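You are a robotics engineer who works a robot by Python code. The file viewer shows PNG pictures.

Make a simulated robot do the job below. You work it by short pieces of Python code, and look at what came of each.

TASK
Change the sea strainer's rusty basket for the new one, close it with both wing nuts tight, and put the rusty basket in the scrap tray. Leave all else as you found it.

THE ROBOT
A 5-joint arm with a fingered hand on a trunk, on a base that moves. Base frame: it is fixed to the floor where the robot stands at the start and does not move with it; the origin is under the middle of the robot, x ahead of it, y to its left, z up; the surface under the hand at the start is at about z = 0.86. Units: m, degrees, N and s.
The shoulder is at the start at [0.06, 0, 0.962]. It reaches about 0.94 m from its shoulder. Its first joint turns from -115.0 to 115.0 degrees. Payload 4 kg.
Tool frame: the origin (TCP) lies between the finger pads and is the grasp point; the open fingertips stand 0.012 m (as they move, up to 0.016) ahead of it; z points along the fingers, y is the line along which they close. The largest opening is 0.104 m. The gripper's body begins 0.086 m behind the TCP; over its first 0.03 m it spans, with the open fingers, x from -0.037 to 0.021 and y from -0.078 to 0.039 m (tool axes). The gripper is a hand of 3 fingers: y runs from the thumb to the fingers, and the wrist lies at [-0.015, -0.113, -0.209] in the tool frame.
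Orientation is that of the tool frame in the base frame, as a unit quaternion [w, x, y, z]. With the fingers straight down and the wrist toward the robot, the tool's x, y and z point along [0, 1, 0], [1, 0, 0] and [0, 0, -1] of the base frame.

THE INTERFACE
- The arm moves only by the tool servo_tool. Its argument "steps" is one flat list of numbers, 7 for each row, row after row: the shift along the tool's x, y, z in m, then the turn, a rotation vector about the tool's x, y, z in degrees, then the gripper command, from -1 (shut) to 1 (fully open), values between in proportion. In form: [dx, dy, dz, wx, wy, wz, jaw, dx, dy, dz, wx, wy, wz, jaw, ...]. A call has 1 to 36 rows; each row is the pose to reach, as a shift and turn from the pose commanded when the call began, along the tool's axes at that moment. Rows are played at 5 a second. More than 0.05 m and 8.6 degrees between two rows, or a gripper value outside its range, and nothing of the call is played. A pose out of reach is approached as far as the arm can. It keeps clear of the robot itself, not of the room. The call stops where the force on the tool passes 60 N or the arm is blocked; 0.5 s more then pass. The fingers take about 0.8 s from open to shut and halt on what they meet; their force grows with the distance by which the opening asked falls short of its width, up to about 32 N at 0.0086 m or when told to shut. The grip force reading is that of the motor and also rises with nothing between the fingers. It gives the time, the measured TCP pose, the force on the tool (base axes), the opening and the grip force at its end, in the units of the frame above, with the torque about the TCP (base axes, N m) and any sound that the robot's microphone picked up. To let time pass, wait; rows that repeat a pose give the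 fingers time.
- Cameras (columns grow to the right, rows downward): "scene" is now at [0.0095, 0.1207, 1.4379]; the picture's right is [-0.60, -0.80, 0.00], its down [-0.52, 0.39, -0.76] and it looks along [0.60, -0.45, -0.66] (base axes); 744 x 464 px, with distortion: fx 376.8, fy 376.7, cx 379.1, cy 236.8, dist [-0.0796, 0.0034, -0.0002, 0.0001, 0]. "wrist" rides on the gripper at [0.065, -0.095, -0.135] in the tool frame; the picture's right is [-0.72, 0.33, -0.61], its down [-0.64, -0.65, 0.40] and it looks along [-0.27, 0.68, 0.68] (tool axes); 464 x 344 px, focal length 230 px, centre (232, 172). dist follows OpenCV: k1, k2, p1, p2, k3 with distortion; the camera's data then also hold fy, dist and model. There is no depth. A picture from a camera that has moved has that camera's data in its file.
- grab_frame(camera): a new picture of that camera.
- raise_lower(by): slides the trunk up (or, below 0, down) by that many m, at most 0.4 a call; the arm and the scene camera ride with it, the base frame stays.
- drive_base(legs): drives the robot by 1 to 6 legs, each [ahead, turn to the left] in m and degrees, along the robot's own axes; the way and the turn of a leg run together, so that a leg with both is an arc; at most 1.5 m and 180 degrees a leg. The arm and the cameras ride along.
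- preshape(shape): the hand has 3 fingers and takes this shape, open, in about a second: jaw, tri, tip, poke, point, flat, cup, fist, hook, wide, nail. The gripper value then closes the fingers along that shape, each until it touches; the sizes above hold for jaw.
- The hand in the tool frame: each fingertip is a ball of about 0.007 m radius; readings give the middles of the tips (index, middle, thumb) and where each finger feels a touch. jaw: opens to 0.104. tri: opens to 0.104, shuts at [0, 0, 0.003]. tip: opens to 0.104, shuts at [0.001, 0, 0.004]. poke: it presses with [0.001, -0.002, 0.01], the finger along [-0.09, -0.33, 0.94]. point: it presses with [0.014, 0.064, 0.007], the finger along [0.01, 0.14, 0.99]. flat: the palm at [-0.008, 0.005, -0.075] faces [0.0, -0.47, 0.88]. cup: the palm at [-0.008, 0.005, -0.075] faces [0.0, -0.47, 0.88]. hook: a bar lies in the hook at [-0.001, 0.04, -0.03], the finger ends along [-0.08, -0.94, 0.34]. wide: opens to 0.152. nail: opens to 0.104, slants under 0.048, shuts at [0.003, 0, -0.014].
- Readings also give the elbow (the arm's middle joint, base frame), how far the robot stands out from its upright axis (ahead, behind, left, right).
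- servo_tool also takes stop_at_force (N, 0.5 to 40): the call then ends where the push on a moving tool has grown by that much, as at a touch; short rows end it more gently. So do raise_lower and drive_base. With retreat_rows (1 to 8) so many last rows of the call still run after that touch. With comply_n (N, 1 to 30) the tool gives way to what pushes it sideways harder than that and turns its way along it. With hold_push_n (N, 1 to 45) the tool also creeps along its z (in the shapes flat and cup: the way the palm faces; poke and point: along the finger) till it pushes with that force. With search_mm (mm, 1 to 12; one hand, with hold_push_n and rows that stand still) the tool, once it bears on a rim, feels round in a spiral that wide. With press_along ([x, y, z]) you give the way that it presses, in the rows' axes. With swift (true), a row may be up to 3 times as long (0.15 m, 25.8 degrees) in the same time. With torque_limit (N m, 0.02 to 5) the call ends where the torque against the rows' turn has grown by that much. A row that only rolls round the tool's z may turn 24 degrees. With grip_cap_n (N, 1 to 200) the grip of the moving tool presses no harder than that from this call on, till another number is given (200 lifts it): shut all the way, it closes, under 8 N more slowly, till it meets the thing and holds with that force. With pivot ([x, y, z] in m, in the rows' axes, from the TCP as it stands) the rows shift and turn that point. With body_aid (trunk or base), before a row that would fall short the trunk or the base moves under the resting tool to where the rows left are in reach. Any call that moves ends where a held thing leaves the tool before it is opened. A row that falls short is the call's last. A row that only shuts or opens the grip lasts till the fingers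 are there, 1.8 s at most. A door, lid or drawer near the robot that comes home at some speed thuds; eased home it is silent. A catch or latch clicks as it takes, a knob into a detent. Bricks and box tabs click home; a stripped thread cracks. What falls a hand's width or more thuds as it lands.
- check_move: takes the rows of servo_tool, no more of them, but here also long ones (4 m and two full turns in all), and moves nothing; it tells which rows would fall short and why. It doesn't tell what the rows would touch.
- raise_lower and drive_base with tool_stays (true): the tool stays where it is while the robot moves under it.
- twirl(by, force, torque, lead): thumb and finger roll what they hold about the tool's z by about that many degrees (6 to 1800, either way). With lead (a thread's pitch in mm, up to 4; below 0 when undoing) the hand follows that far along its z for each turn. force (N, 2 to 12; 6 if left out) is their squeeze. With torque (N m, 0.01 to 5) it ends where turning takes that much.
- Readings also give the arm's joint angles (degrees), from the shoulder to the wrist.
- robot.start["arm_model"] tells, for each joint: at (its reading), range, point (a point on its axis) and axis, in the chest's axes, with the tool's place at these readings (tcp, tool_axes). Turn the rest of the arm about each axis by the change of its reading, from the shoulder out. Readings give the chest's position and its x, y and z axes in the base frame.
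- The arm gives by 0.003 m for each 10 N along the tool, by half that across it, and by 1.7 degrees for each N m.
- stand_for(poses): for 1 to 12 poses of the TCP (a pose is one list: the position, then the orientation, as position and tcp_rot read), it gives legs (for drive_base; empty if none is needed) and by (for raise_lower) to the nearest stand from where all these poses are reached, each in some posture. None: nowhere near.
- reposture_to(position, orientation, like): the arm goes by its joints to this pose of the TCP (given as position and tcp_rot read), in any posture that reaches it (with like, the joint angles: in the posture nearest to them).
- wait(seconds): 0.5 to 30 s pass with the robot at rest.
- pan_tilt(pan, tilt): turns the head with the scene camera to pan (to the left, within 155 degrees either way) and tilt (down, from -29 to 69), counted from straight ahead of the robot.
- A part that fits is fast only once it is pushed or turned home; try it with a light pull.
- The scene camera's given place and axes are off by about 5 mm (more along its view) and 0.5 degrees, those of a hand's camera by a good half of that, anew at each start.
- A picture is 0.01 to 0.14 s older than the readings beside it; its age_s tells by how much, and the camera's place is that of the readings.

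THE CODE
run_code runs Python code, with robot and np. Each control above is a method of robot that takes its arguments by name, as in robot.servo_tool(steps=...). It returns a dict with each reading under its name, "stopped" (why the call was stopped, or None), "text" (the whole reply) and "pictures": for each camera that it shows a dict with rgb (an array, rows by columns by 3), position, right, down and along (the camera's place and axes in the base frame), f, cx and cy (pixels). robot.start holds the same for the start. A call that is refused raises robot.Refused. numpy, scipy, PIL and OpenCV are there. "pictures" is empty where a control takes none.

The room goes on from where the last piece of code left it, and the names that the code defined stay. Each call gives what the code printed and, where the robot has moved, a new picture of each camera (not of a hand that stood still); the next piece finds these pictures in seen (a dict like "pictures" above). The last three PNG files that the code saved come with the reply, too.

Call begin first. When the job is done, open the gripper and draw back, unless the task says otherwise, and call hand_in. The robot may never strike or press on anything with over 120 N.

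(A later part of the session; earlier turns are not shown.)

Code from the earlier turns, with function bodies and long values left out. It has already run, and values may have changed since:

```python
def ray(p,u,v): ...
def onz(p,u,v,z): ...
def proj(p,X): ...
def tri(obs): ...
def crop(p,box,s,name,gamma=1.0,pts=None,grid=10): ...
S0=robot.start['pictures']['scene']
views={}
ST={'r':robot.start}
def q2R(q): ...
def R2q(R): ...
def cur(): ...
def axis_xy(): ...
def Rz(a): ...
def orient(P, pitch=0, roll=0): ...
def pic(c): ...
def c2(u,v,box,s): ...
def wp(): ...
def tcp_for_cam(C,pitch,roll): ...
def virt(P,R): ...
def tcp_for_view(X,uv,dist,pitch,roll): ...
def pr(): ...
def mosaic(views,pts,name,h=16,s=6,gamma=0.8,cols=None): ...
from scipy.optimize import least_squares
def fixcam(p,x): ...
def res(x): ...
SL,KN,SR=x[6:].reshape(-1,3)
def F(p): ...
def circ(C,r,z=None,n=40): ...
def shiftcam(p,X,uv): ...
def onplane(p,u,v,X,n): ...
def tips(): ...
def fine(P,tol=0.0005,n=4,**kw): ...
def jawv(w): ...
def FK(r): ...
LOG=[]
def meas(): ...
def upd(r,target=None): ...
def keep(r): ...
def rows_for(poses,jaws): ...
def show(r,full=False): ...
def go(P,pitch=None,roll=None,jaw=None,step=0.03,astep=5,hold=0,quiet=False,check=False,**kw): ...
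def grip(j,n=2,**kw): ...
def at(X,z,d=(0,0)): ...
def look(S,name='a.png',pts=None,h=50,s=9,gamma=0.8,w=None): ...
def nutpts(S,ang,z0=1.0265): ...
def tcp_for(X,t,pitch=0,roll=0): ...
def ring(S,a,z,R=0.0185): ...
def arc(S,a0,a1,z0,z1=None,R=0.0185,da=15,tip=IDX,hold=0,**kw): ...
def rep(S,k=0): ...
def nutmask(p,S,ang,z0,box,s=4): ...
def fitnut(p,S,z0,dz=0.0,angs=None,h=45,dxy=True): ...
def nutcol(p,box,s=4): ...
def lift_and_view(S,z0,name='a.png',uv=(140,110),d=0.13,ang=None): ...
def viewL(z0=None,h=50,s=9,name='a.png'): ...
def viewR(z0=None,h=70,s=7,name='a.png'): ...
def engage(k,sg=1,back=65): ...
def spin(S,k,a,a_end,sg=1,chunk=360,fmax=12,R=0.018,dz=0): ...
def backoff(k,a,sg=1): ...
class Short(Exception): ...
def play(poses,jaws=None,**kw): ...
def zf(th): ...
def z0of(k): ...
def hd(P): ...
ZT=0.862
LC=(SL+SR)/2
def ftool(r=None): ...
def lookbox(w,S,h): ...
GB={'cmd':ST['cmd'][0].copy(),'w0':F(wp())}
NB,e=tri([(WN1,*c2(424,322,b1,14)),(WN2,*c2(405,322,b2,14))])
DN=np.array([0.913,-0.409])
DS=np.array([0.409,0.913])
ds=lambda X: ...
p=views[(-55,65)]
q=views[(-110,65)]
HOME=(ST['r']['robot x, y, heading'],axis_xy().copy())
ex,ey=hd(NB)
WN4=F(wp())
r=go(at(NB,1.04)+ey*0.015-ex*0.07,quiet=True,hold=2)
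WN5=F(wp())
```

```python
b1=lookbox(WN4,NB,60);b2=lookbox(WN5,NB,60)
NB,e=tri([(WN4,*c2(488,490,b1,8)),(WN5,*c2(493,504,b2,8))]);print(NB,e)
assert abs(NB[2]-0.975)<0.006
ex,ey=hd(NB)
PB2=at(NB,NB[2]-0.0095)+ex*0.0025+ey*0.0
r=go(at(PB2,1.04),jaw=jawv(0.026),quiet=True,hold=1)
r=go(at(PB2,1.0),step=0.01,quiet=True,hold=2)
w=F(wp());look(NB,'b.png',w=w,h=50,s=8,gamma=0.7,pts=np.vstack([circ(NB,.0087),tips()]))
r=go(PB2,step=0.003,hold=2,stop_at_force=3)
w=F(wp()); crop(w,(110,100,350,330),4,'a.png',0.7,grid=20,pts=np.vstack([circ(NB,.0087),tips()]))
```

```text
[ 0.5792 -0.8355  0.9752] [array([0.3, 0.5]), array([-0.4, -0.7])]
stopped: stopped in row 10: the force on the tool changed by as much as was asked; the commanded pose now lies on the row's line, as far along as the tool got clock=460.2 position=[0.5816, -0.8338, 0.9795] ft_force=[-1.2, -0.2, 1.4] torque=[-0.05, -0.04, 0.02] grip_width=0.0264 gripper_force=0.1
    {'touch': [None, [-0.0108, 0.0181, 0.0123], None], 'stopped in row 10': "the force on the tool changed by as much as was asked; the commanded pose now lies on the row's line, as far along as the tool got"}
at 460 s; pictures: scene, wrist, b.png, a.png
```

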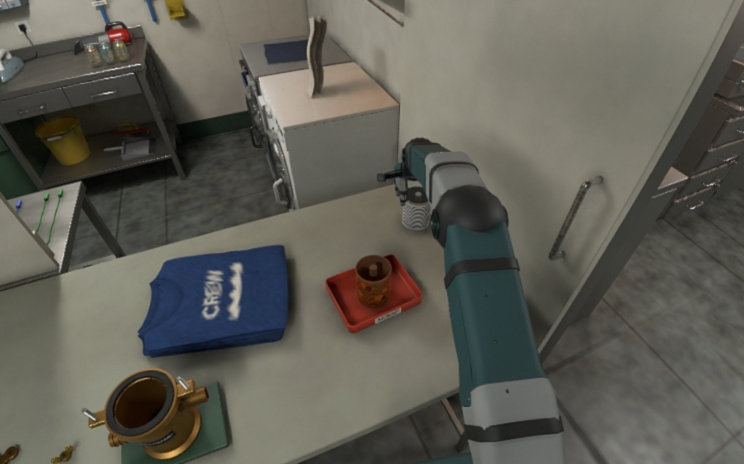

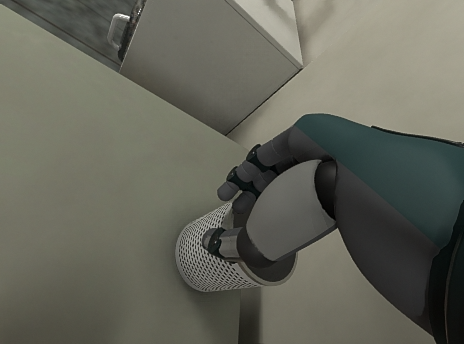

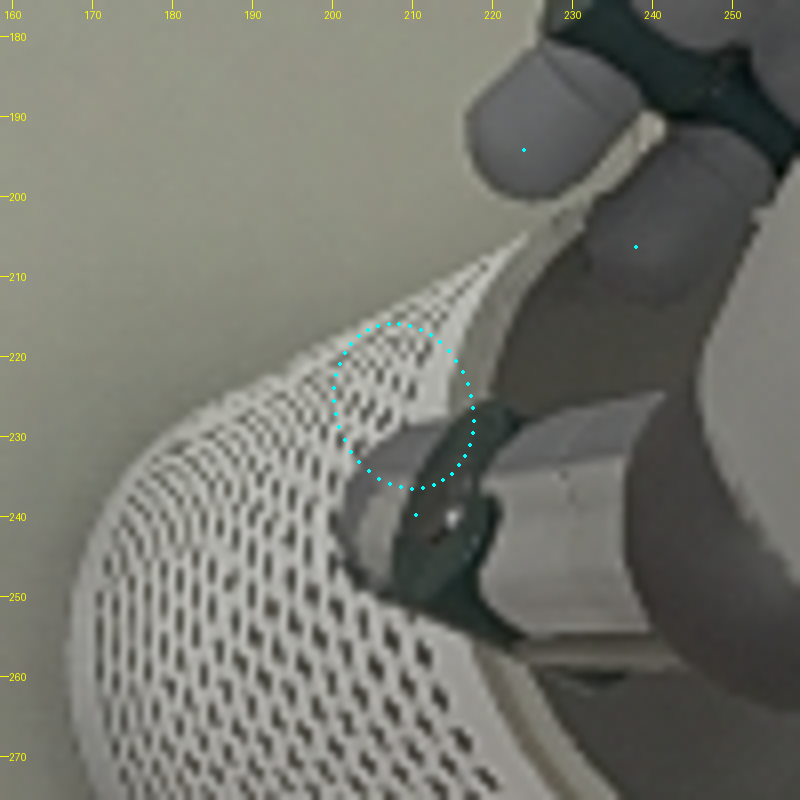

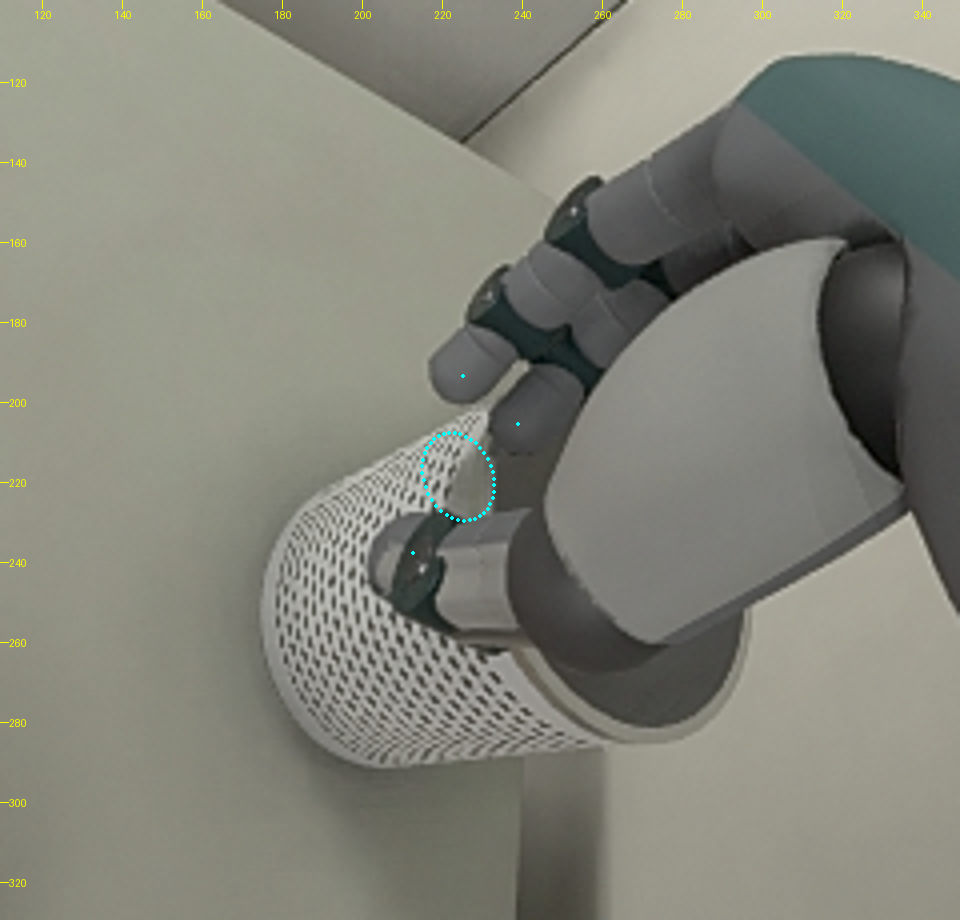

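```python
print([ (l['clock'],l['ft_force'],l.get('touch')) for l in LOG[-6:]])
r=go(at(ST['cmd'][0],1.04),step=0.008,quiet=True)
NBg=NB-ex*0.043
r=go(at(NBg,1.04)-ey*0.06-ex*0.02,quiet=True,hold=2);WN4=F(wp())
r=go(at(NBg,1.04)+ey*0.01-ex*0.05,quiet=True,hold=2);WN5=F(wp());print(r['joint angles'],ds(cur()[0]))
look(NBg,'a.png',w=WN4,h=60,s=8,gamma=0.7);look(NBg,'b.png',w=WN5,h=60,s=8,gamma=0.7)
```

```text
[(451.7, [0.3, 0.1, -0.7], None), (453.3, [-0.4, -0.2, -1.1], None), (454.8, [0.2, -0.8, -0.3], None), (456.1, [-0.3, -0.3, -1.4], None), (457.7, [-0.5, 0.0, -0.1], None), (460.2, [-1.2, -0.2, 1.4], [None, [-0.0108, 0.0181, 0.0123], None])]
[11.2, 60.9, 0.0, 43.7, 0.0, 38.3, -0.1] (0.852, -0.617)
at 465 s; pictures: scene, wrist, a.png, b.png
```

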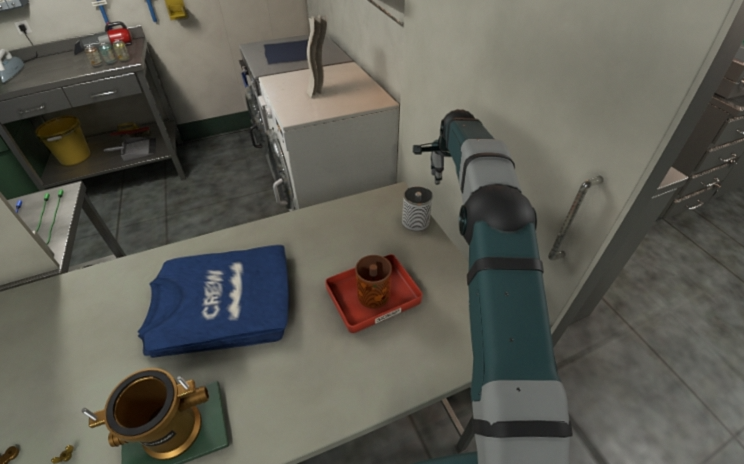

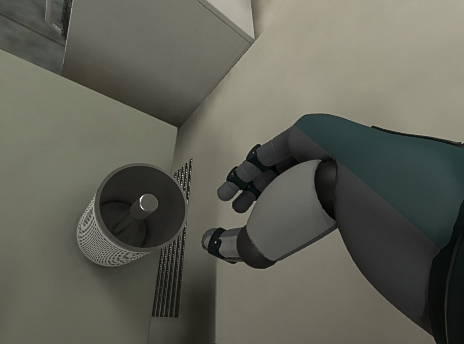

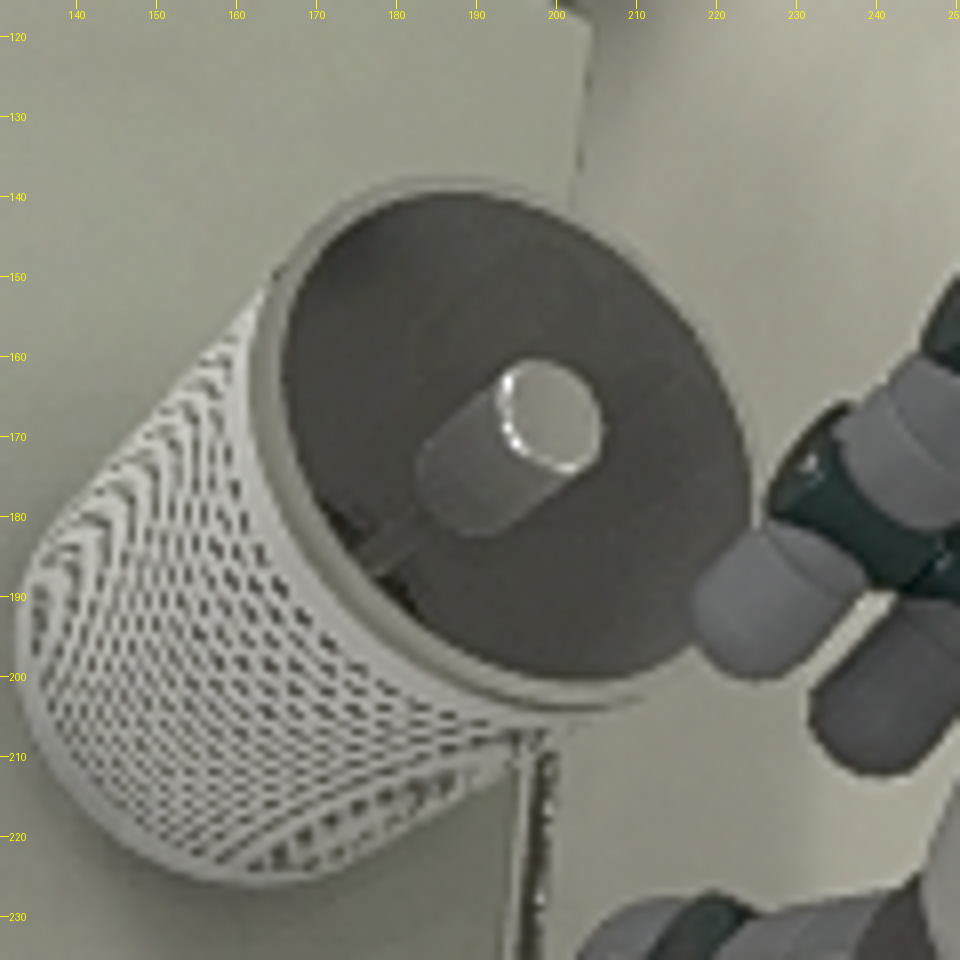

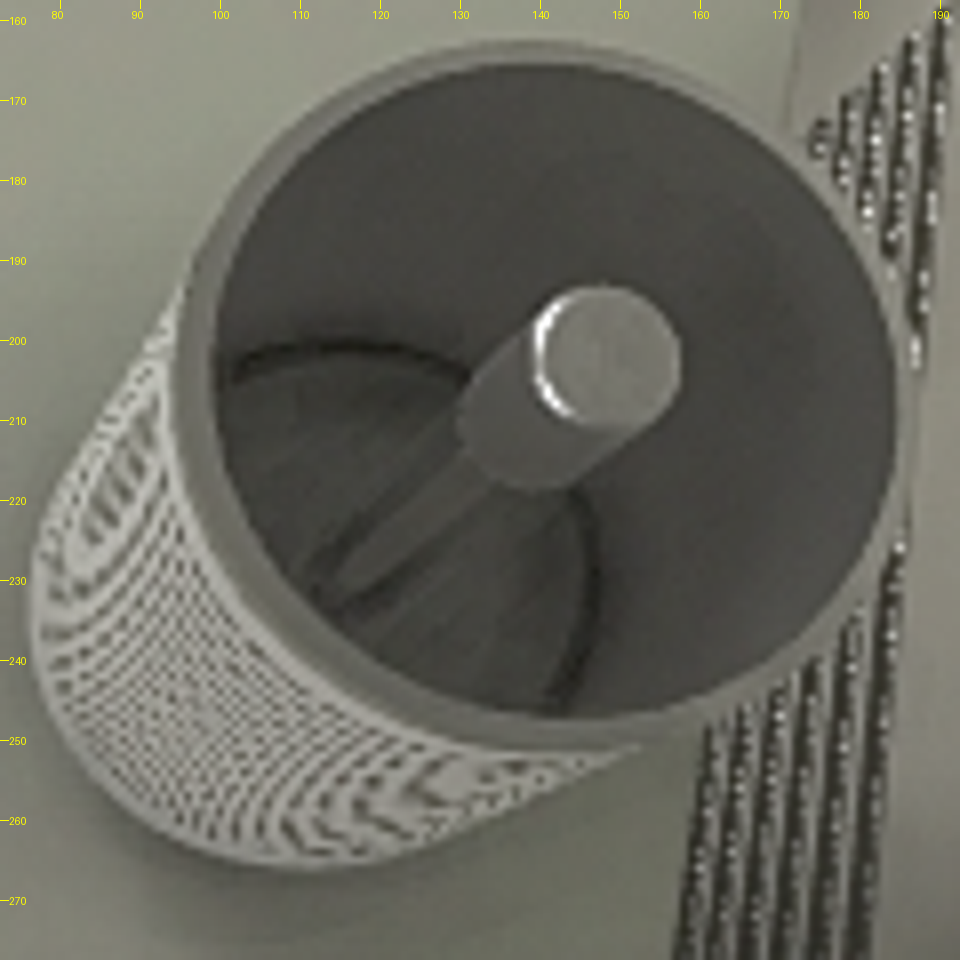

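```python
b1=lookbox(WN4,NBg,60);b2=lookbox(WN5,NBg,60)
NB0=NB.copy()
NB,e=tri([(WN4,*c2(551,414,b1,8)),(WN5,*c2(609,356,b2,8))]);print(NB,e,NB-NB0,ds(NB))
assert abs(NB[2]-0.975)<0.006
ex,ey=hd(NB)
PB2=at(NB,NB[2]-0.0095)+ex*0.0025+ey*0.0
r=go(at(PB2,1.04),jaw=jawv(0.026),quiet=True,hold=1)
r=go(at(PB2,1.0),step=0.01,quiet=True,hold=2)
w=F(wp());look(NB,'b.png',w=w,h=60,s=8,gamma=0.7,pts=np.vstack([circ(NB,.0087),circ(NB,.040,NB[2]-.003),tips()]))
```

```text
[ 0.5638 -0.8869  0.9684] [array([0.1, 0.1]), array([-0.1, -0.1])] [-0.0153 -0.0513 -0.0068] (0.878, -0.579)
Traceback (most recent call last):
  File "code63", line 5, in <module>
    assert abs(NB[2]-0.975)<0.006
           ^^^^^^^^^^^^^^^^^^^^^^
AssertionError
at 465 s; pictures: none, as the robot has not moved
```

```python
A=onz(WN4,*c2(551,414,b1,8),0.975);B=onz(WN5,*c2(609,356,b2,8),0.975);print(A,B)
NB=(A+2*B)/3
ex,ey=hd(NB)
PB2=at(NB,NB[2]-0.0095)+ex*0.0025+ey*0.0
r=go(at(PB2,1.04),jaw=jawv(0.026),quiet=True,hold=1)
r=go(at(PB2,1.0),step=0.01,quiet=True,hold=2)
w=F(wp());look(NB,'b.png',w=w,h=60,s=8,gamma=0.7,pts=np.vstack([circ(NB,.0087),circ(NB,.040,NB[2]-.003),circ(NB,.040,ZT),tips()]))
```

```text
[ 0.561  -0.8817  0.975 ] [ 0.562 -0.884  0.975]
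at 468 s; pictures: scene, wrist, b.png
```

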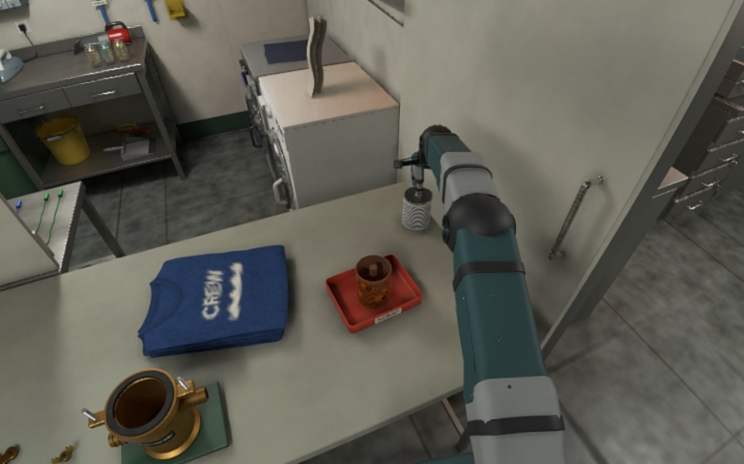

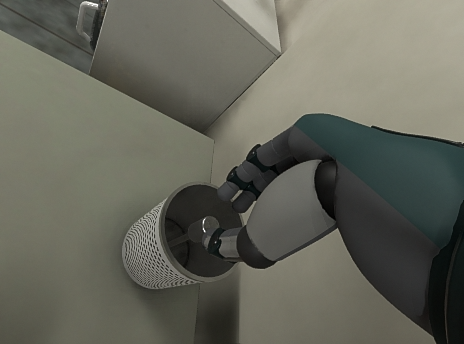

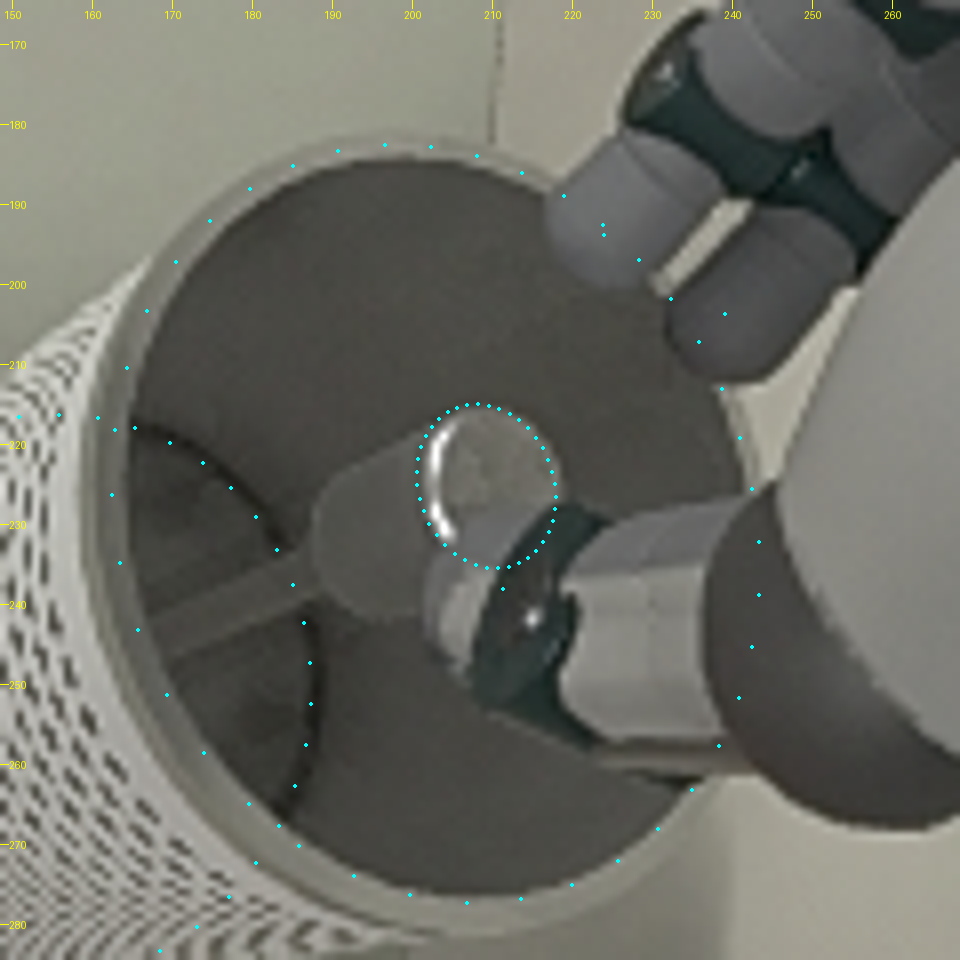

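```python
r=go(PB2-ey*0.0005,step=0.003,hold=2,stop_at_force=2.5)
assert not r['stopped']
r=grip(-1,n=6,grip_cap_n=7); print(r['fingertips'],tips()-NB)
w=F(wp()); crop(w,(110,100,350,330),4,'a.png',0.7,grid=20,pts=np.vstack([circ(NB,.0087),circ(NB,.040,NB[2]-.003),circ(NB,.040,ZT),tips()]))
```

```text
stopped: None clock=470.7 position=[0.5633, -0.8793, 0.9658] ft_force=[-0.2, 0.1, 0.6] torque=[-0.02, -0.01, 0.0] grip_width=0.0264 gripper_force=0.1
    {'mean force': [-0.32, 0.32, -0.19]}
stopped: None clock=472.9 position=[0.5634, -0.8792, 0.9657] ft_force=[0.7, 0.9, 0.4] torque=[-0.03, -0.01, -0.04] grip_width=0.0089 gripper_force=5.0
    {'mean force': [0.17, 0.31, -0.11], 'touch': [[0.0001, 0.0039, 0.004], [-0.0102, 0.0097, 0.004], [-0.0027, -0.0049, 0.0027]]}
[[0.0055, 0.0056, 0.0023], [-0.011, 0.0164, 0.0046], [0.0004, -0.0097, 0.0031]] [[ 0.0096  0.004  -0.0116]
 [ 0.0056 -0.0153 -0.0139]
 [-0.0048  0.0112 -0.0124]]
at 473 s; pictures: scene, wrist, a.png
```

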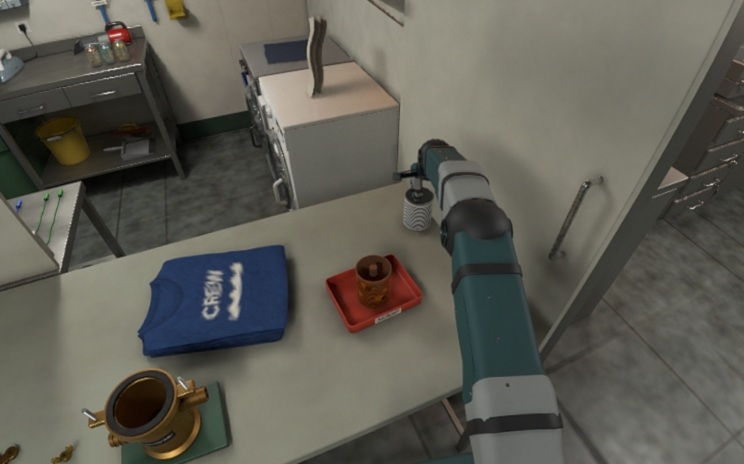

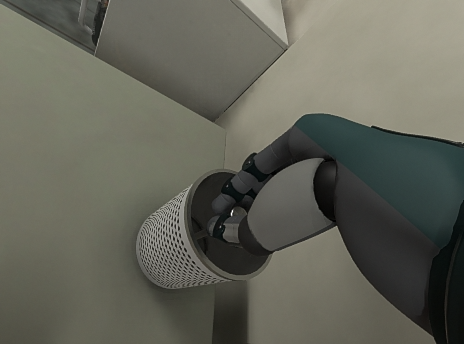

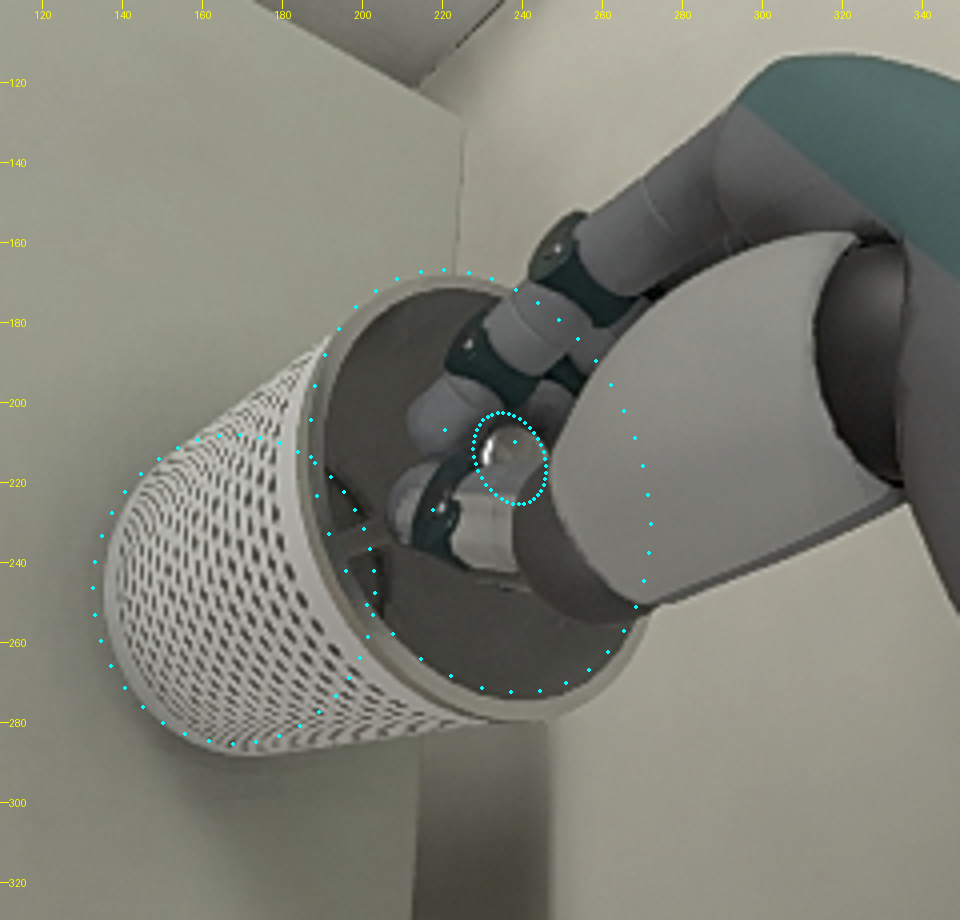

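```python
r=grip(jawv(0.026),n=3)
r=go(ST['cmd'][0]-ex*0.0068,step=0.002,hold=2,stop_at_force=2.5)
w=F(wp()); P,R=cur()
Xp=P+R@np.array([-0.001,0,0]);Xp[2]=0.975
crop(w,(150,140,290,290),7,'a.png',0.7,grid=20,pts=np.vstack([circ(Xp,.0087),circ(Xp,.0405,NB[2]-.003),tips()]))
```

```text
stopped: None clock=474.3 position=[0.5634, -0.8793, 0.9658] ft_force=[0.5, 0.4, 0.0] torque=[-0.01, -0.02, 0.03] grip_width=0.0273 gripper_force=0.1
    {'mean force': [0.03, 0.05, 0.04]}
stopped: None clock=475.7 position=[0.5585, -0.8846, 0.966] ft_force=[-0.5, -0.7, -0.4] torque=[-0.04, 0.0, -0.01] grip_width=0.027 gripper_force=0.0
    {'mean force': [-0.26, 0.61, -0.1]}
at 476 s; pictures: scene, wrist, a.png
```

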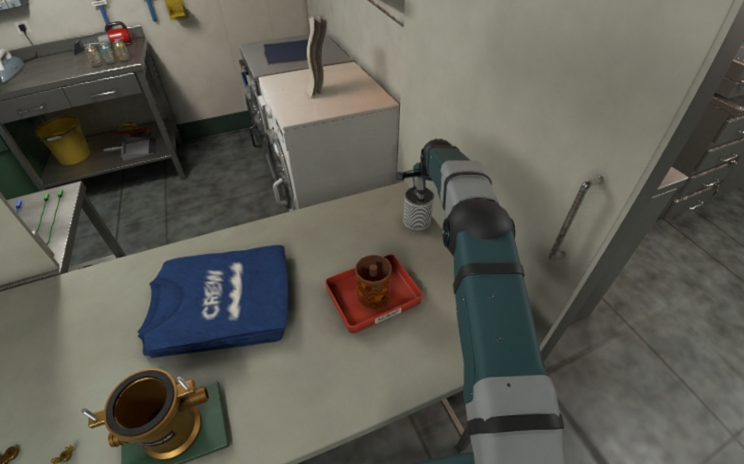

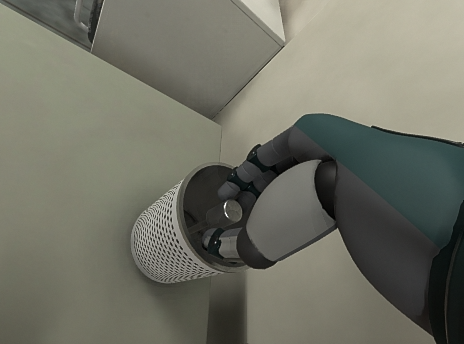

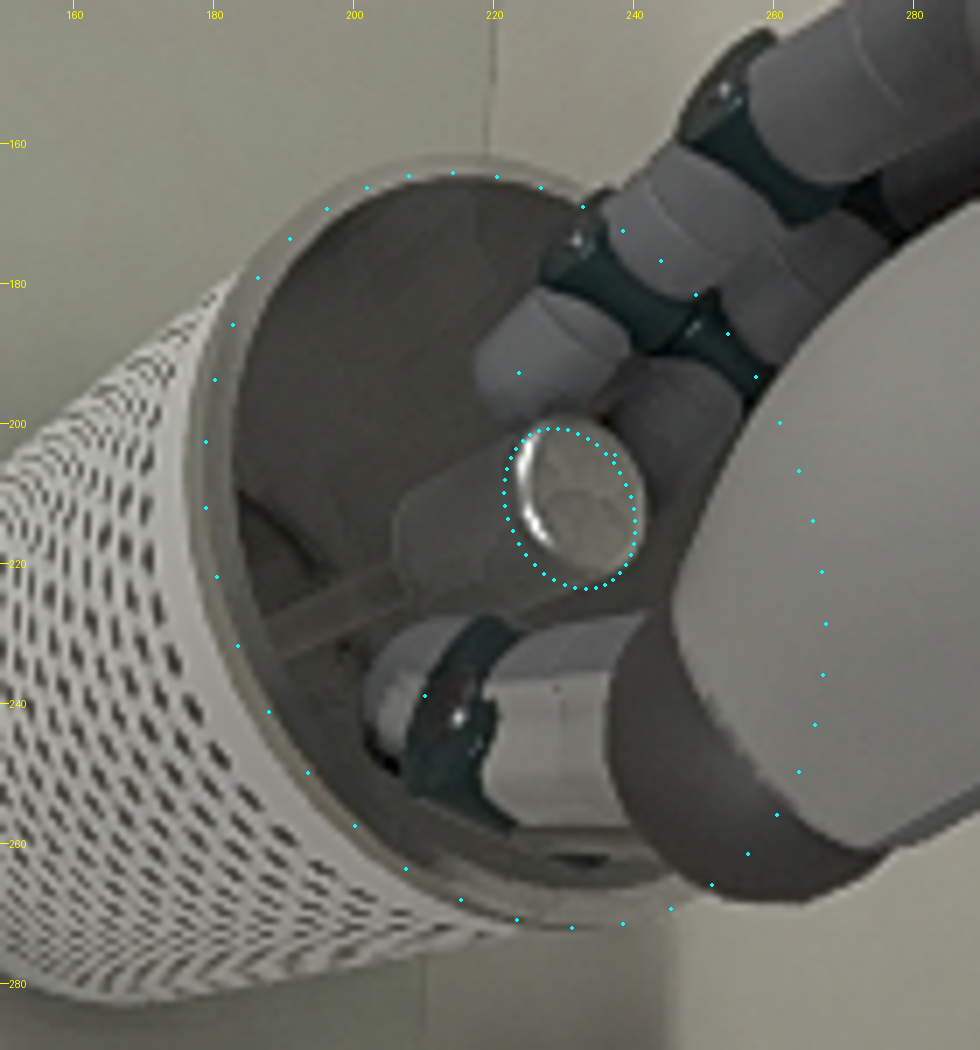

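```python
r=go(ST['cmd'][0]+ey*0.001,hold=1,quiet=True)
r=grip(-1,n=6,grip_cap_n=7); print(r['fingertips'])
r=grip(-1,n=3,grip_cap_n=12); print(r['fingertips'])
w=F(wp());crop(w,(110,140,300,300),6,'a.png',0.7,grid=20)
```

```text
stopped: None clock=478.4 position=[0.5596, -0.8864, 0.9659] ft_force=[0.0, -1.0, 0.3] torque=[-0.03, -0.02, 0.01] grip_width=0.012 gripper_force=5.0
    {'mean force': [-0.04, -0.31, 0.06], 'touch': [[0.0022, 0.0071, 0.004], [-0.0075, 0.0068, 0.004], [-0.0002, -0.0087, 0.0031]]}
[[0.0061, 0.012, 0.0035], [-0.0116, 0.0095, 0.0045], [0.0006, -0.0146, 0.0019]]
stopped: None clock=479.1 position=[0.5595, -0.8865, 0.9657] ft_force=[-0.2, -0.6, -0.6] torque=[-0.04, 0.01, -0.01] grip_width=0.0122 gripper_force=7.9
    {'mean force': [0.01, -0.15, 0.0], 'touch': [[0.0034, 0.0066, 0.0038], [-0.0067, 0.0071, 0.0044], [-0.0013, -0.0095, 0.0019]]}
[[0.0061, 0.012, 0.0035], [-0.0116, 0.0095, 0.0045], [0.0004, -0.0146, 0.0024]]
at 479 s; pictures: scene, wrist, a.png
```

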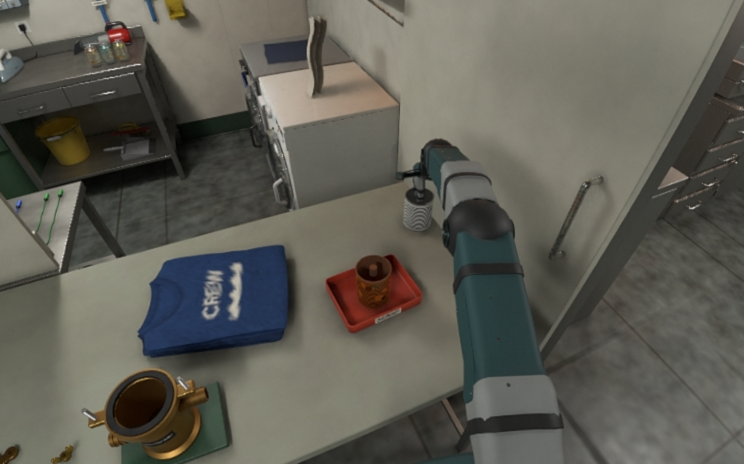

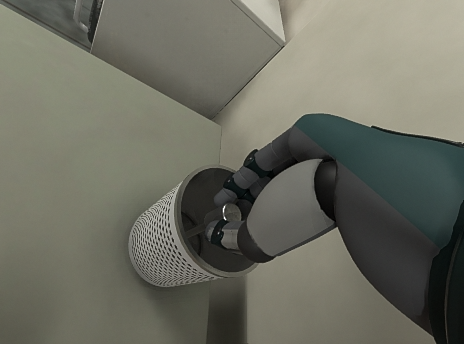

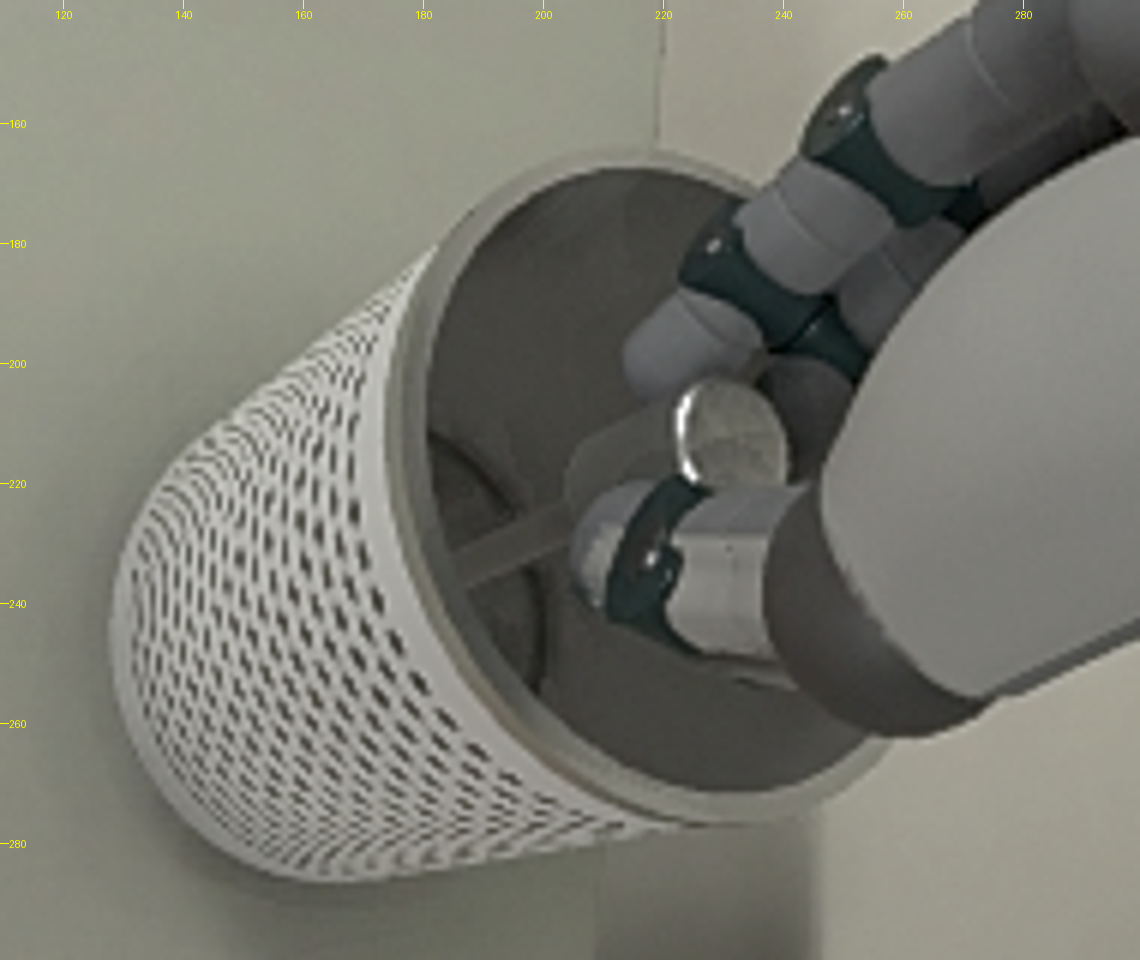

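```python
r=go(ST['cmd'][0]+[0,0,0.012],step=0.002,hold=4);print(r['fingertips'])
assert 'touch' in r and not r['stopped']
r=go(ST['cmd'][0]+[0,0,0.04]+ex*0.03,step=0.005,hold=2);print(r['fingertips'])
w=F(wp());crop(w,(110,140,300,300),6,'a.png',0.7,grid=20)
```

```text
stopped: None clock=481.4 position=[0.5587, -0.8862, 0.9778] ft_force=[0.0, -0.5, -2.8] torque=[0.01, 0.03, 0.03] grip_width=0.0087 gripper_force=12.2
    {'mean force': [-0.09, 0.14, -1.32], 'touch': [[0.0031, 0.0079, 0.004], [-0.0081, 0.0068, 0.0035], [-0.0008, -0.0089, 0.0034]]}
[[0.0061, 0.012, 0.0035], [-0.0116, 0.0095, 0.0045], [-0.0004, -0.0141, 0.0034]]
stopped: None clock=484.0 position=[0.5795, -0.8662, 1.0171] ft_force=[0.6, 1.2, -1.4] torque=[-0.07, -0.02, 0.03] grip_width=0.0087 gripper_force=12.1
    {'mean force': [-0.25, 0.09, -1.58], 'touch': [[0.0027, 0.0083, 0.0037], [-0.0083, 0.0069, 0.0032], [-0.0015, -0.0088, 0.0034]]}
[[0.0061, 0.011, 0.0041], [-0.0116, 0.0095, 0.0045], [-0.0004, -0.0141, 0.0034]]
at 484 s; pictures: scene, wrist, a.png
```

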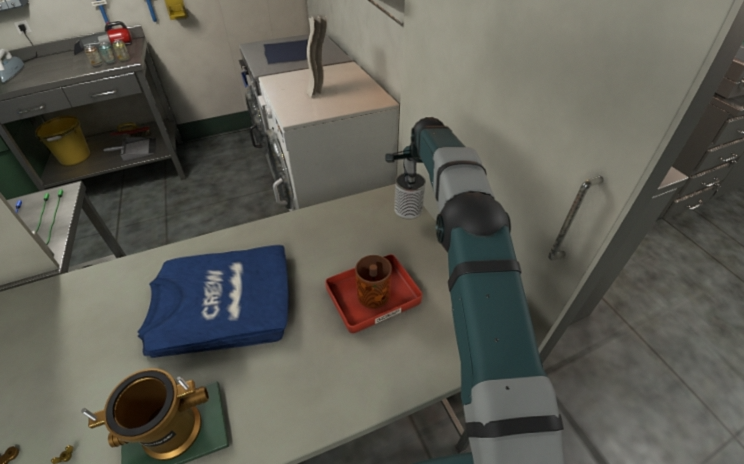

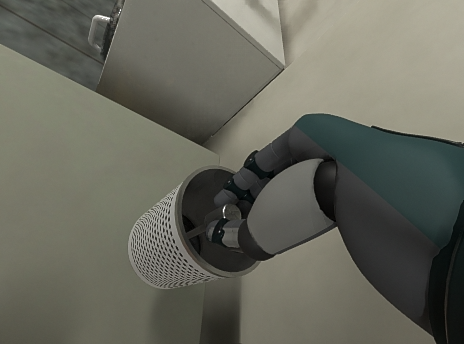

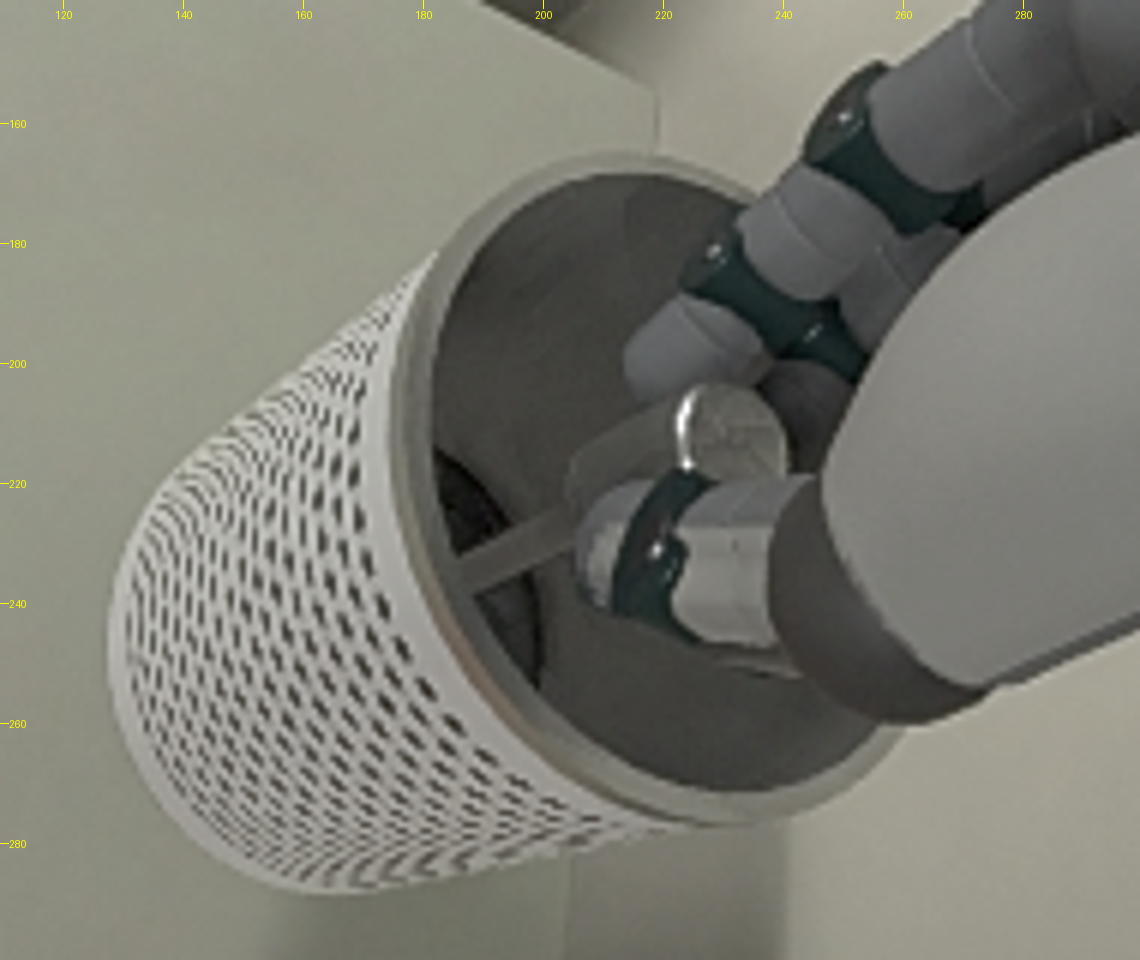

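```python
r=go([0.58,-0.77,1.12],step=0.012,quiet=True)
r=go([0.56,-0.55,1.185],step=0.018,quiet=True)
r=go([0.53,-0.20,1.185],step=0.018,quiet=True,hold=2);wI0=F(wp())
ex,ey=hd(LC)
r=go(at(LC,1.17)+ex*0.002+ey*0.001,step=0.012,hold=3);wI1=F(wp());print(r['joint angles'],r['fingertips'])
pts=np.vstack([circ(SL,.003),circ(SR,.003),circ(LC,.0445,1.0165,80),circ(LC,.0575,1.0165,80)])
crop(wI0,(0,60,280,344),4,'a.png',0.7,grid=20,pts=pts)
crop(wI1,(60,140,300,344),5,'b.png',0.7,grid=20,pts=pts)
```

```text
stopped: None clock=497.3 position=[0.5223, -0.0765, 1.1708] ft_force=[0.3, 0.2, -1.7] torque=[0.01, 0.01, -0.01] grip_width=0.011 gripper_force=12.3
    {'mean force': [-0.01, 0.34, -1.6], 'touch': [[0.0028, 0.0075, 0.0034], [-0.0076, 0.0064, 0.0034], [-0.0013, -0.0087, 0.0021]]}
[-62.2, 16.1, 0.0, 97.2, 0.0, 29.6, 0.0] [[0.0072, 0.0111, 0.0027], [-0.0116, 0.0095, 0.0045], [0.0001, -0.0138, 0.0016]]
at 497 s; pictures: scene, wrist, a.png, b.png
```

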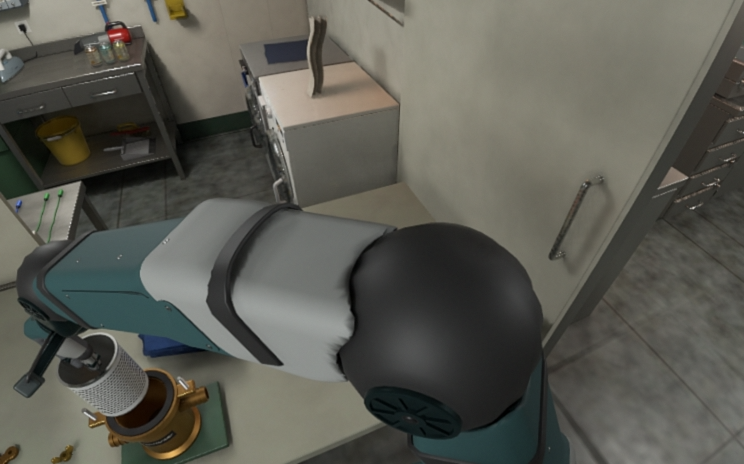

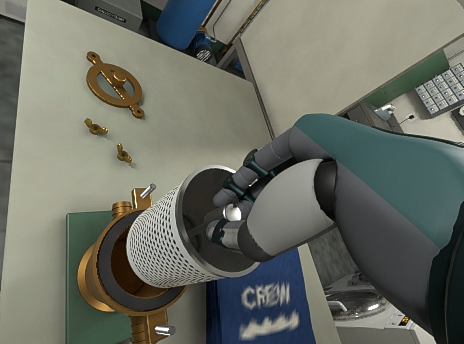

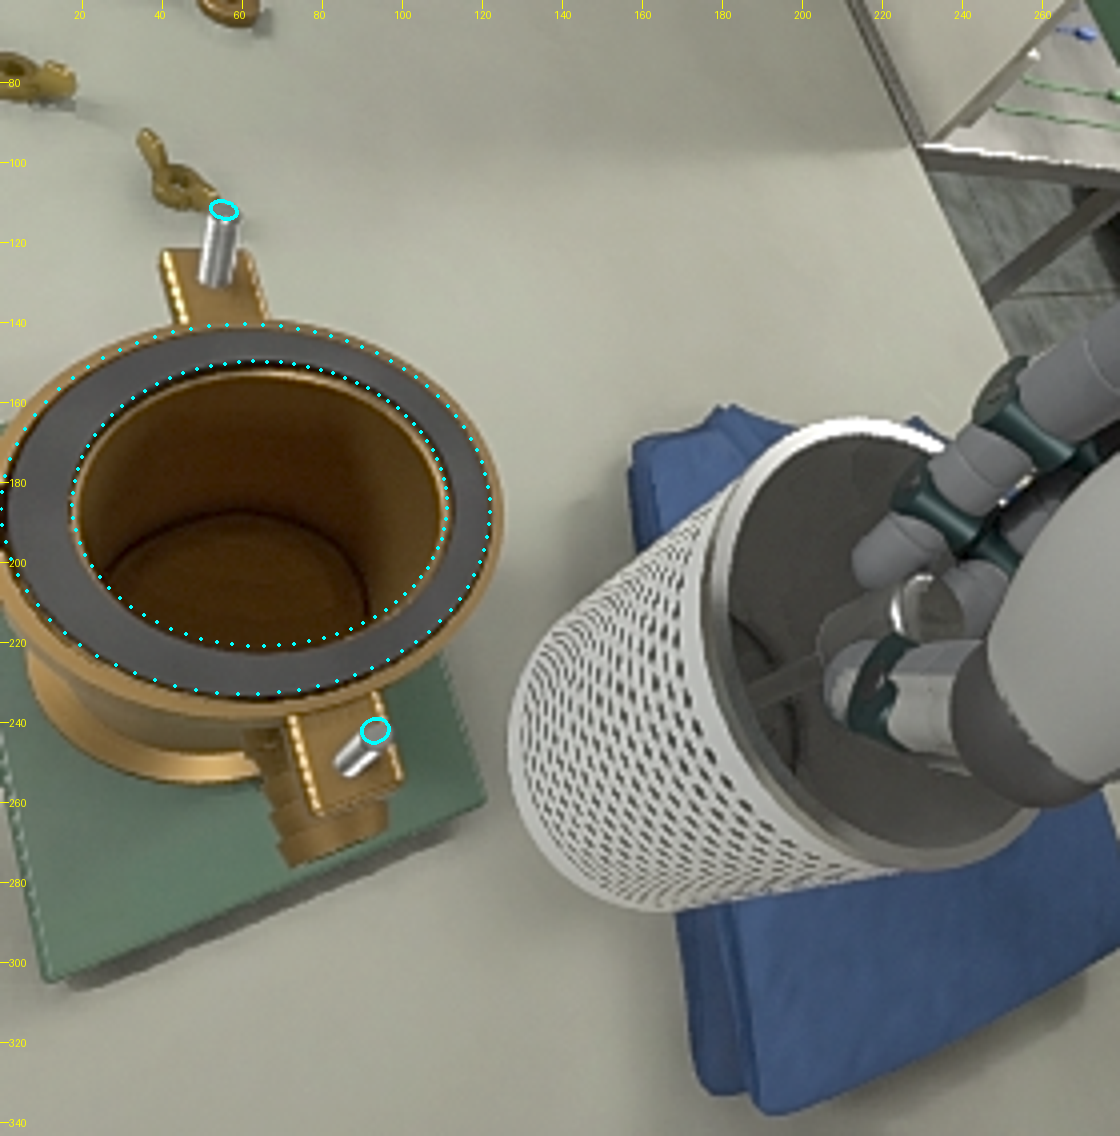

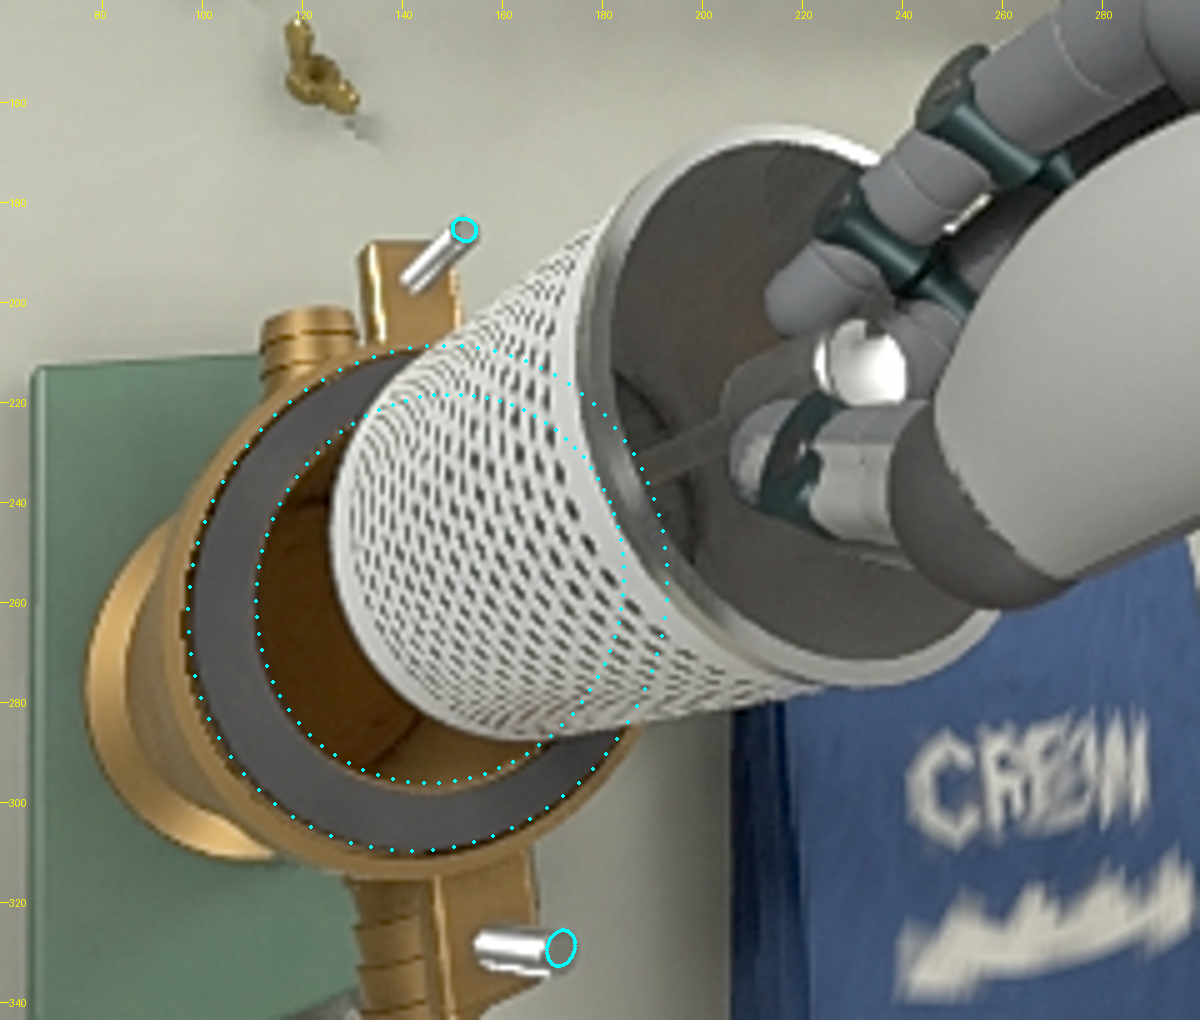

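```python
def fitcirc(w,uvs,z,r=None):
    X=np.array([onz(w,u,v,z) for u,v in uvs])[:,:2]
    if r is None:
        s=least_squares(lambda x:np.linalg.norm(X-x[:2],axis=1)-x[2],[*X.mean(0),0.04])
    else: s=least_squares(lambda x:np.linalg.norm(X-x[:2],axis=1)-r,w['tcp'][0][:2])
    return s.x,np.abs(s.fun).max()
uvs=[c2(u,v,(60,140),5) for u,v in [(330,520),(337,580),(368,652),(420,706),(480,735),(540,741),(337,460),(362,405)]]
P,R=wI1['tcp']
for r_ in (None,0.040):
    x,e=fitcirc(wI1,uvs,P[2]-0.1037,r_);print('new',x,e,R.T@(np.array([x[0],x[1],P[2]])-P))
uvo=[c2(u,v,(90,100),4) for u,v in [(167,590),(175,640),(205,700),(255,738),(310,752),(175,530),(200,485)]]
wo=GB['w1'];Po,Ro=wo['tcp']
for r_ in (None,0.040):
    x,e=fitcirc(wo,uvo,Po[2]-0.1035,r_);print('old',x,e,Ro.T@(np.array([x[0],x[1],Po[2]])-Po))
uvt=[c2(u,v,(60,140),5) for u,v in [(611,330),(625,240),(680,165),(760,141),(830,150),(625,440),(680,560),(780,642),(860,660),(930,640)]]
x,e=fitcirc(wI1,uvt,P[2]+0.0065);print('top inner',x,e,R.T@(np.array([x[0],x[1],P[2]])-P))
```

```text
new [ 0.5263 -0.0758  0.0454] 0.00019454898698285927 [-0.001   0.0039  0.    ]
new [ 0.5197 -0.0755] 0.0020580415736470223 [ 0.002  -0.0019 -0.    ]
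old [ 0.5234 -0.0839  0.0425] 0.0002466458988860873 [-0.0057  0.0013  0.    ]
old [ 0.5212 -0.0817] 0.0008962938719214858 [-0.0041 -0.0013  0.    ]
top inner [ 0.5201 -0.0765  0.0384] 0.0008005877348424215 [ 0.0009 -0.002  -0.    ]
at 497 s; pictures: none, as the robot has not moved
```

```python
PI=at(LC,1.125)-ex*0.0012+ey*0.001
r=go(PI,step=0.006,hold=3,stop_at_force=2.5)
w=F(wp());crop(w,(100,170,240,320),8,'b.png',0.7,grid=20,pts=np.vstack([circ(LC,.0445,1.0165,80),circ(LC,.041,cur()[0][2]-0.1037,80)]))
keep(robot.pan_tilt(pan=35,tilt=55));s=pic('scene');u,v=proj(s,at(LC,1.03))[0].astype(int);crop(s,(u-60,v-70,u+60,v+50),8,'a.png',0.7)
```

```text
stopped: None clock=499.9 position=[0.5244, -0.0804, 1.1264] ft_force=[-0.1, 0.8, -0.9] torque=[-0.02, 0.03, 0.01] grip_width=0.011 gripper_force=12.7
    {'mean force': [-0.08, -0.02, -1.61], 'touch': [[0.0032, 0.0077, 0.003], [-0.0082, 0.0072, 0.0034], [-0.0008, -0.0092, 0.0027]]}
at 501 s; pictures: scene, wrist, b.png, a.png
```

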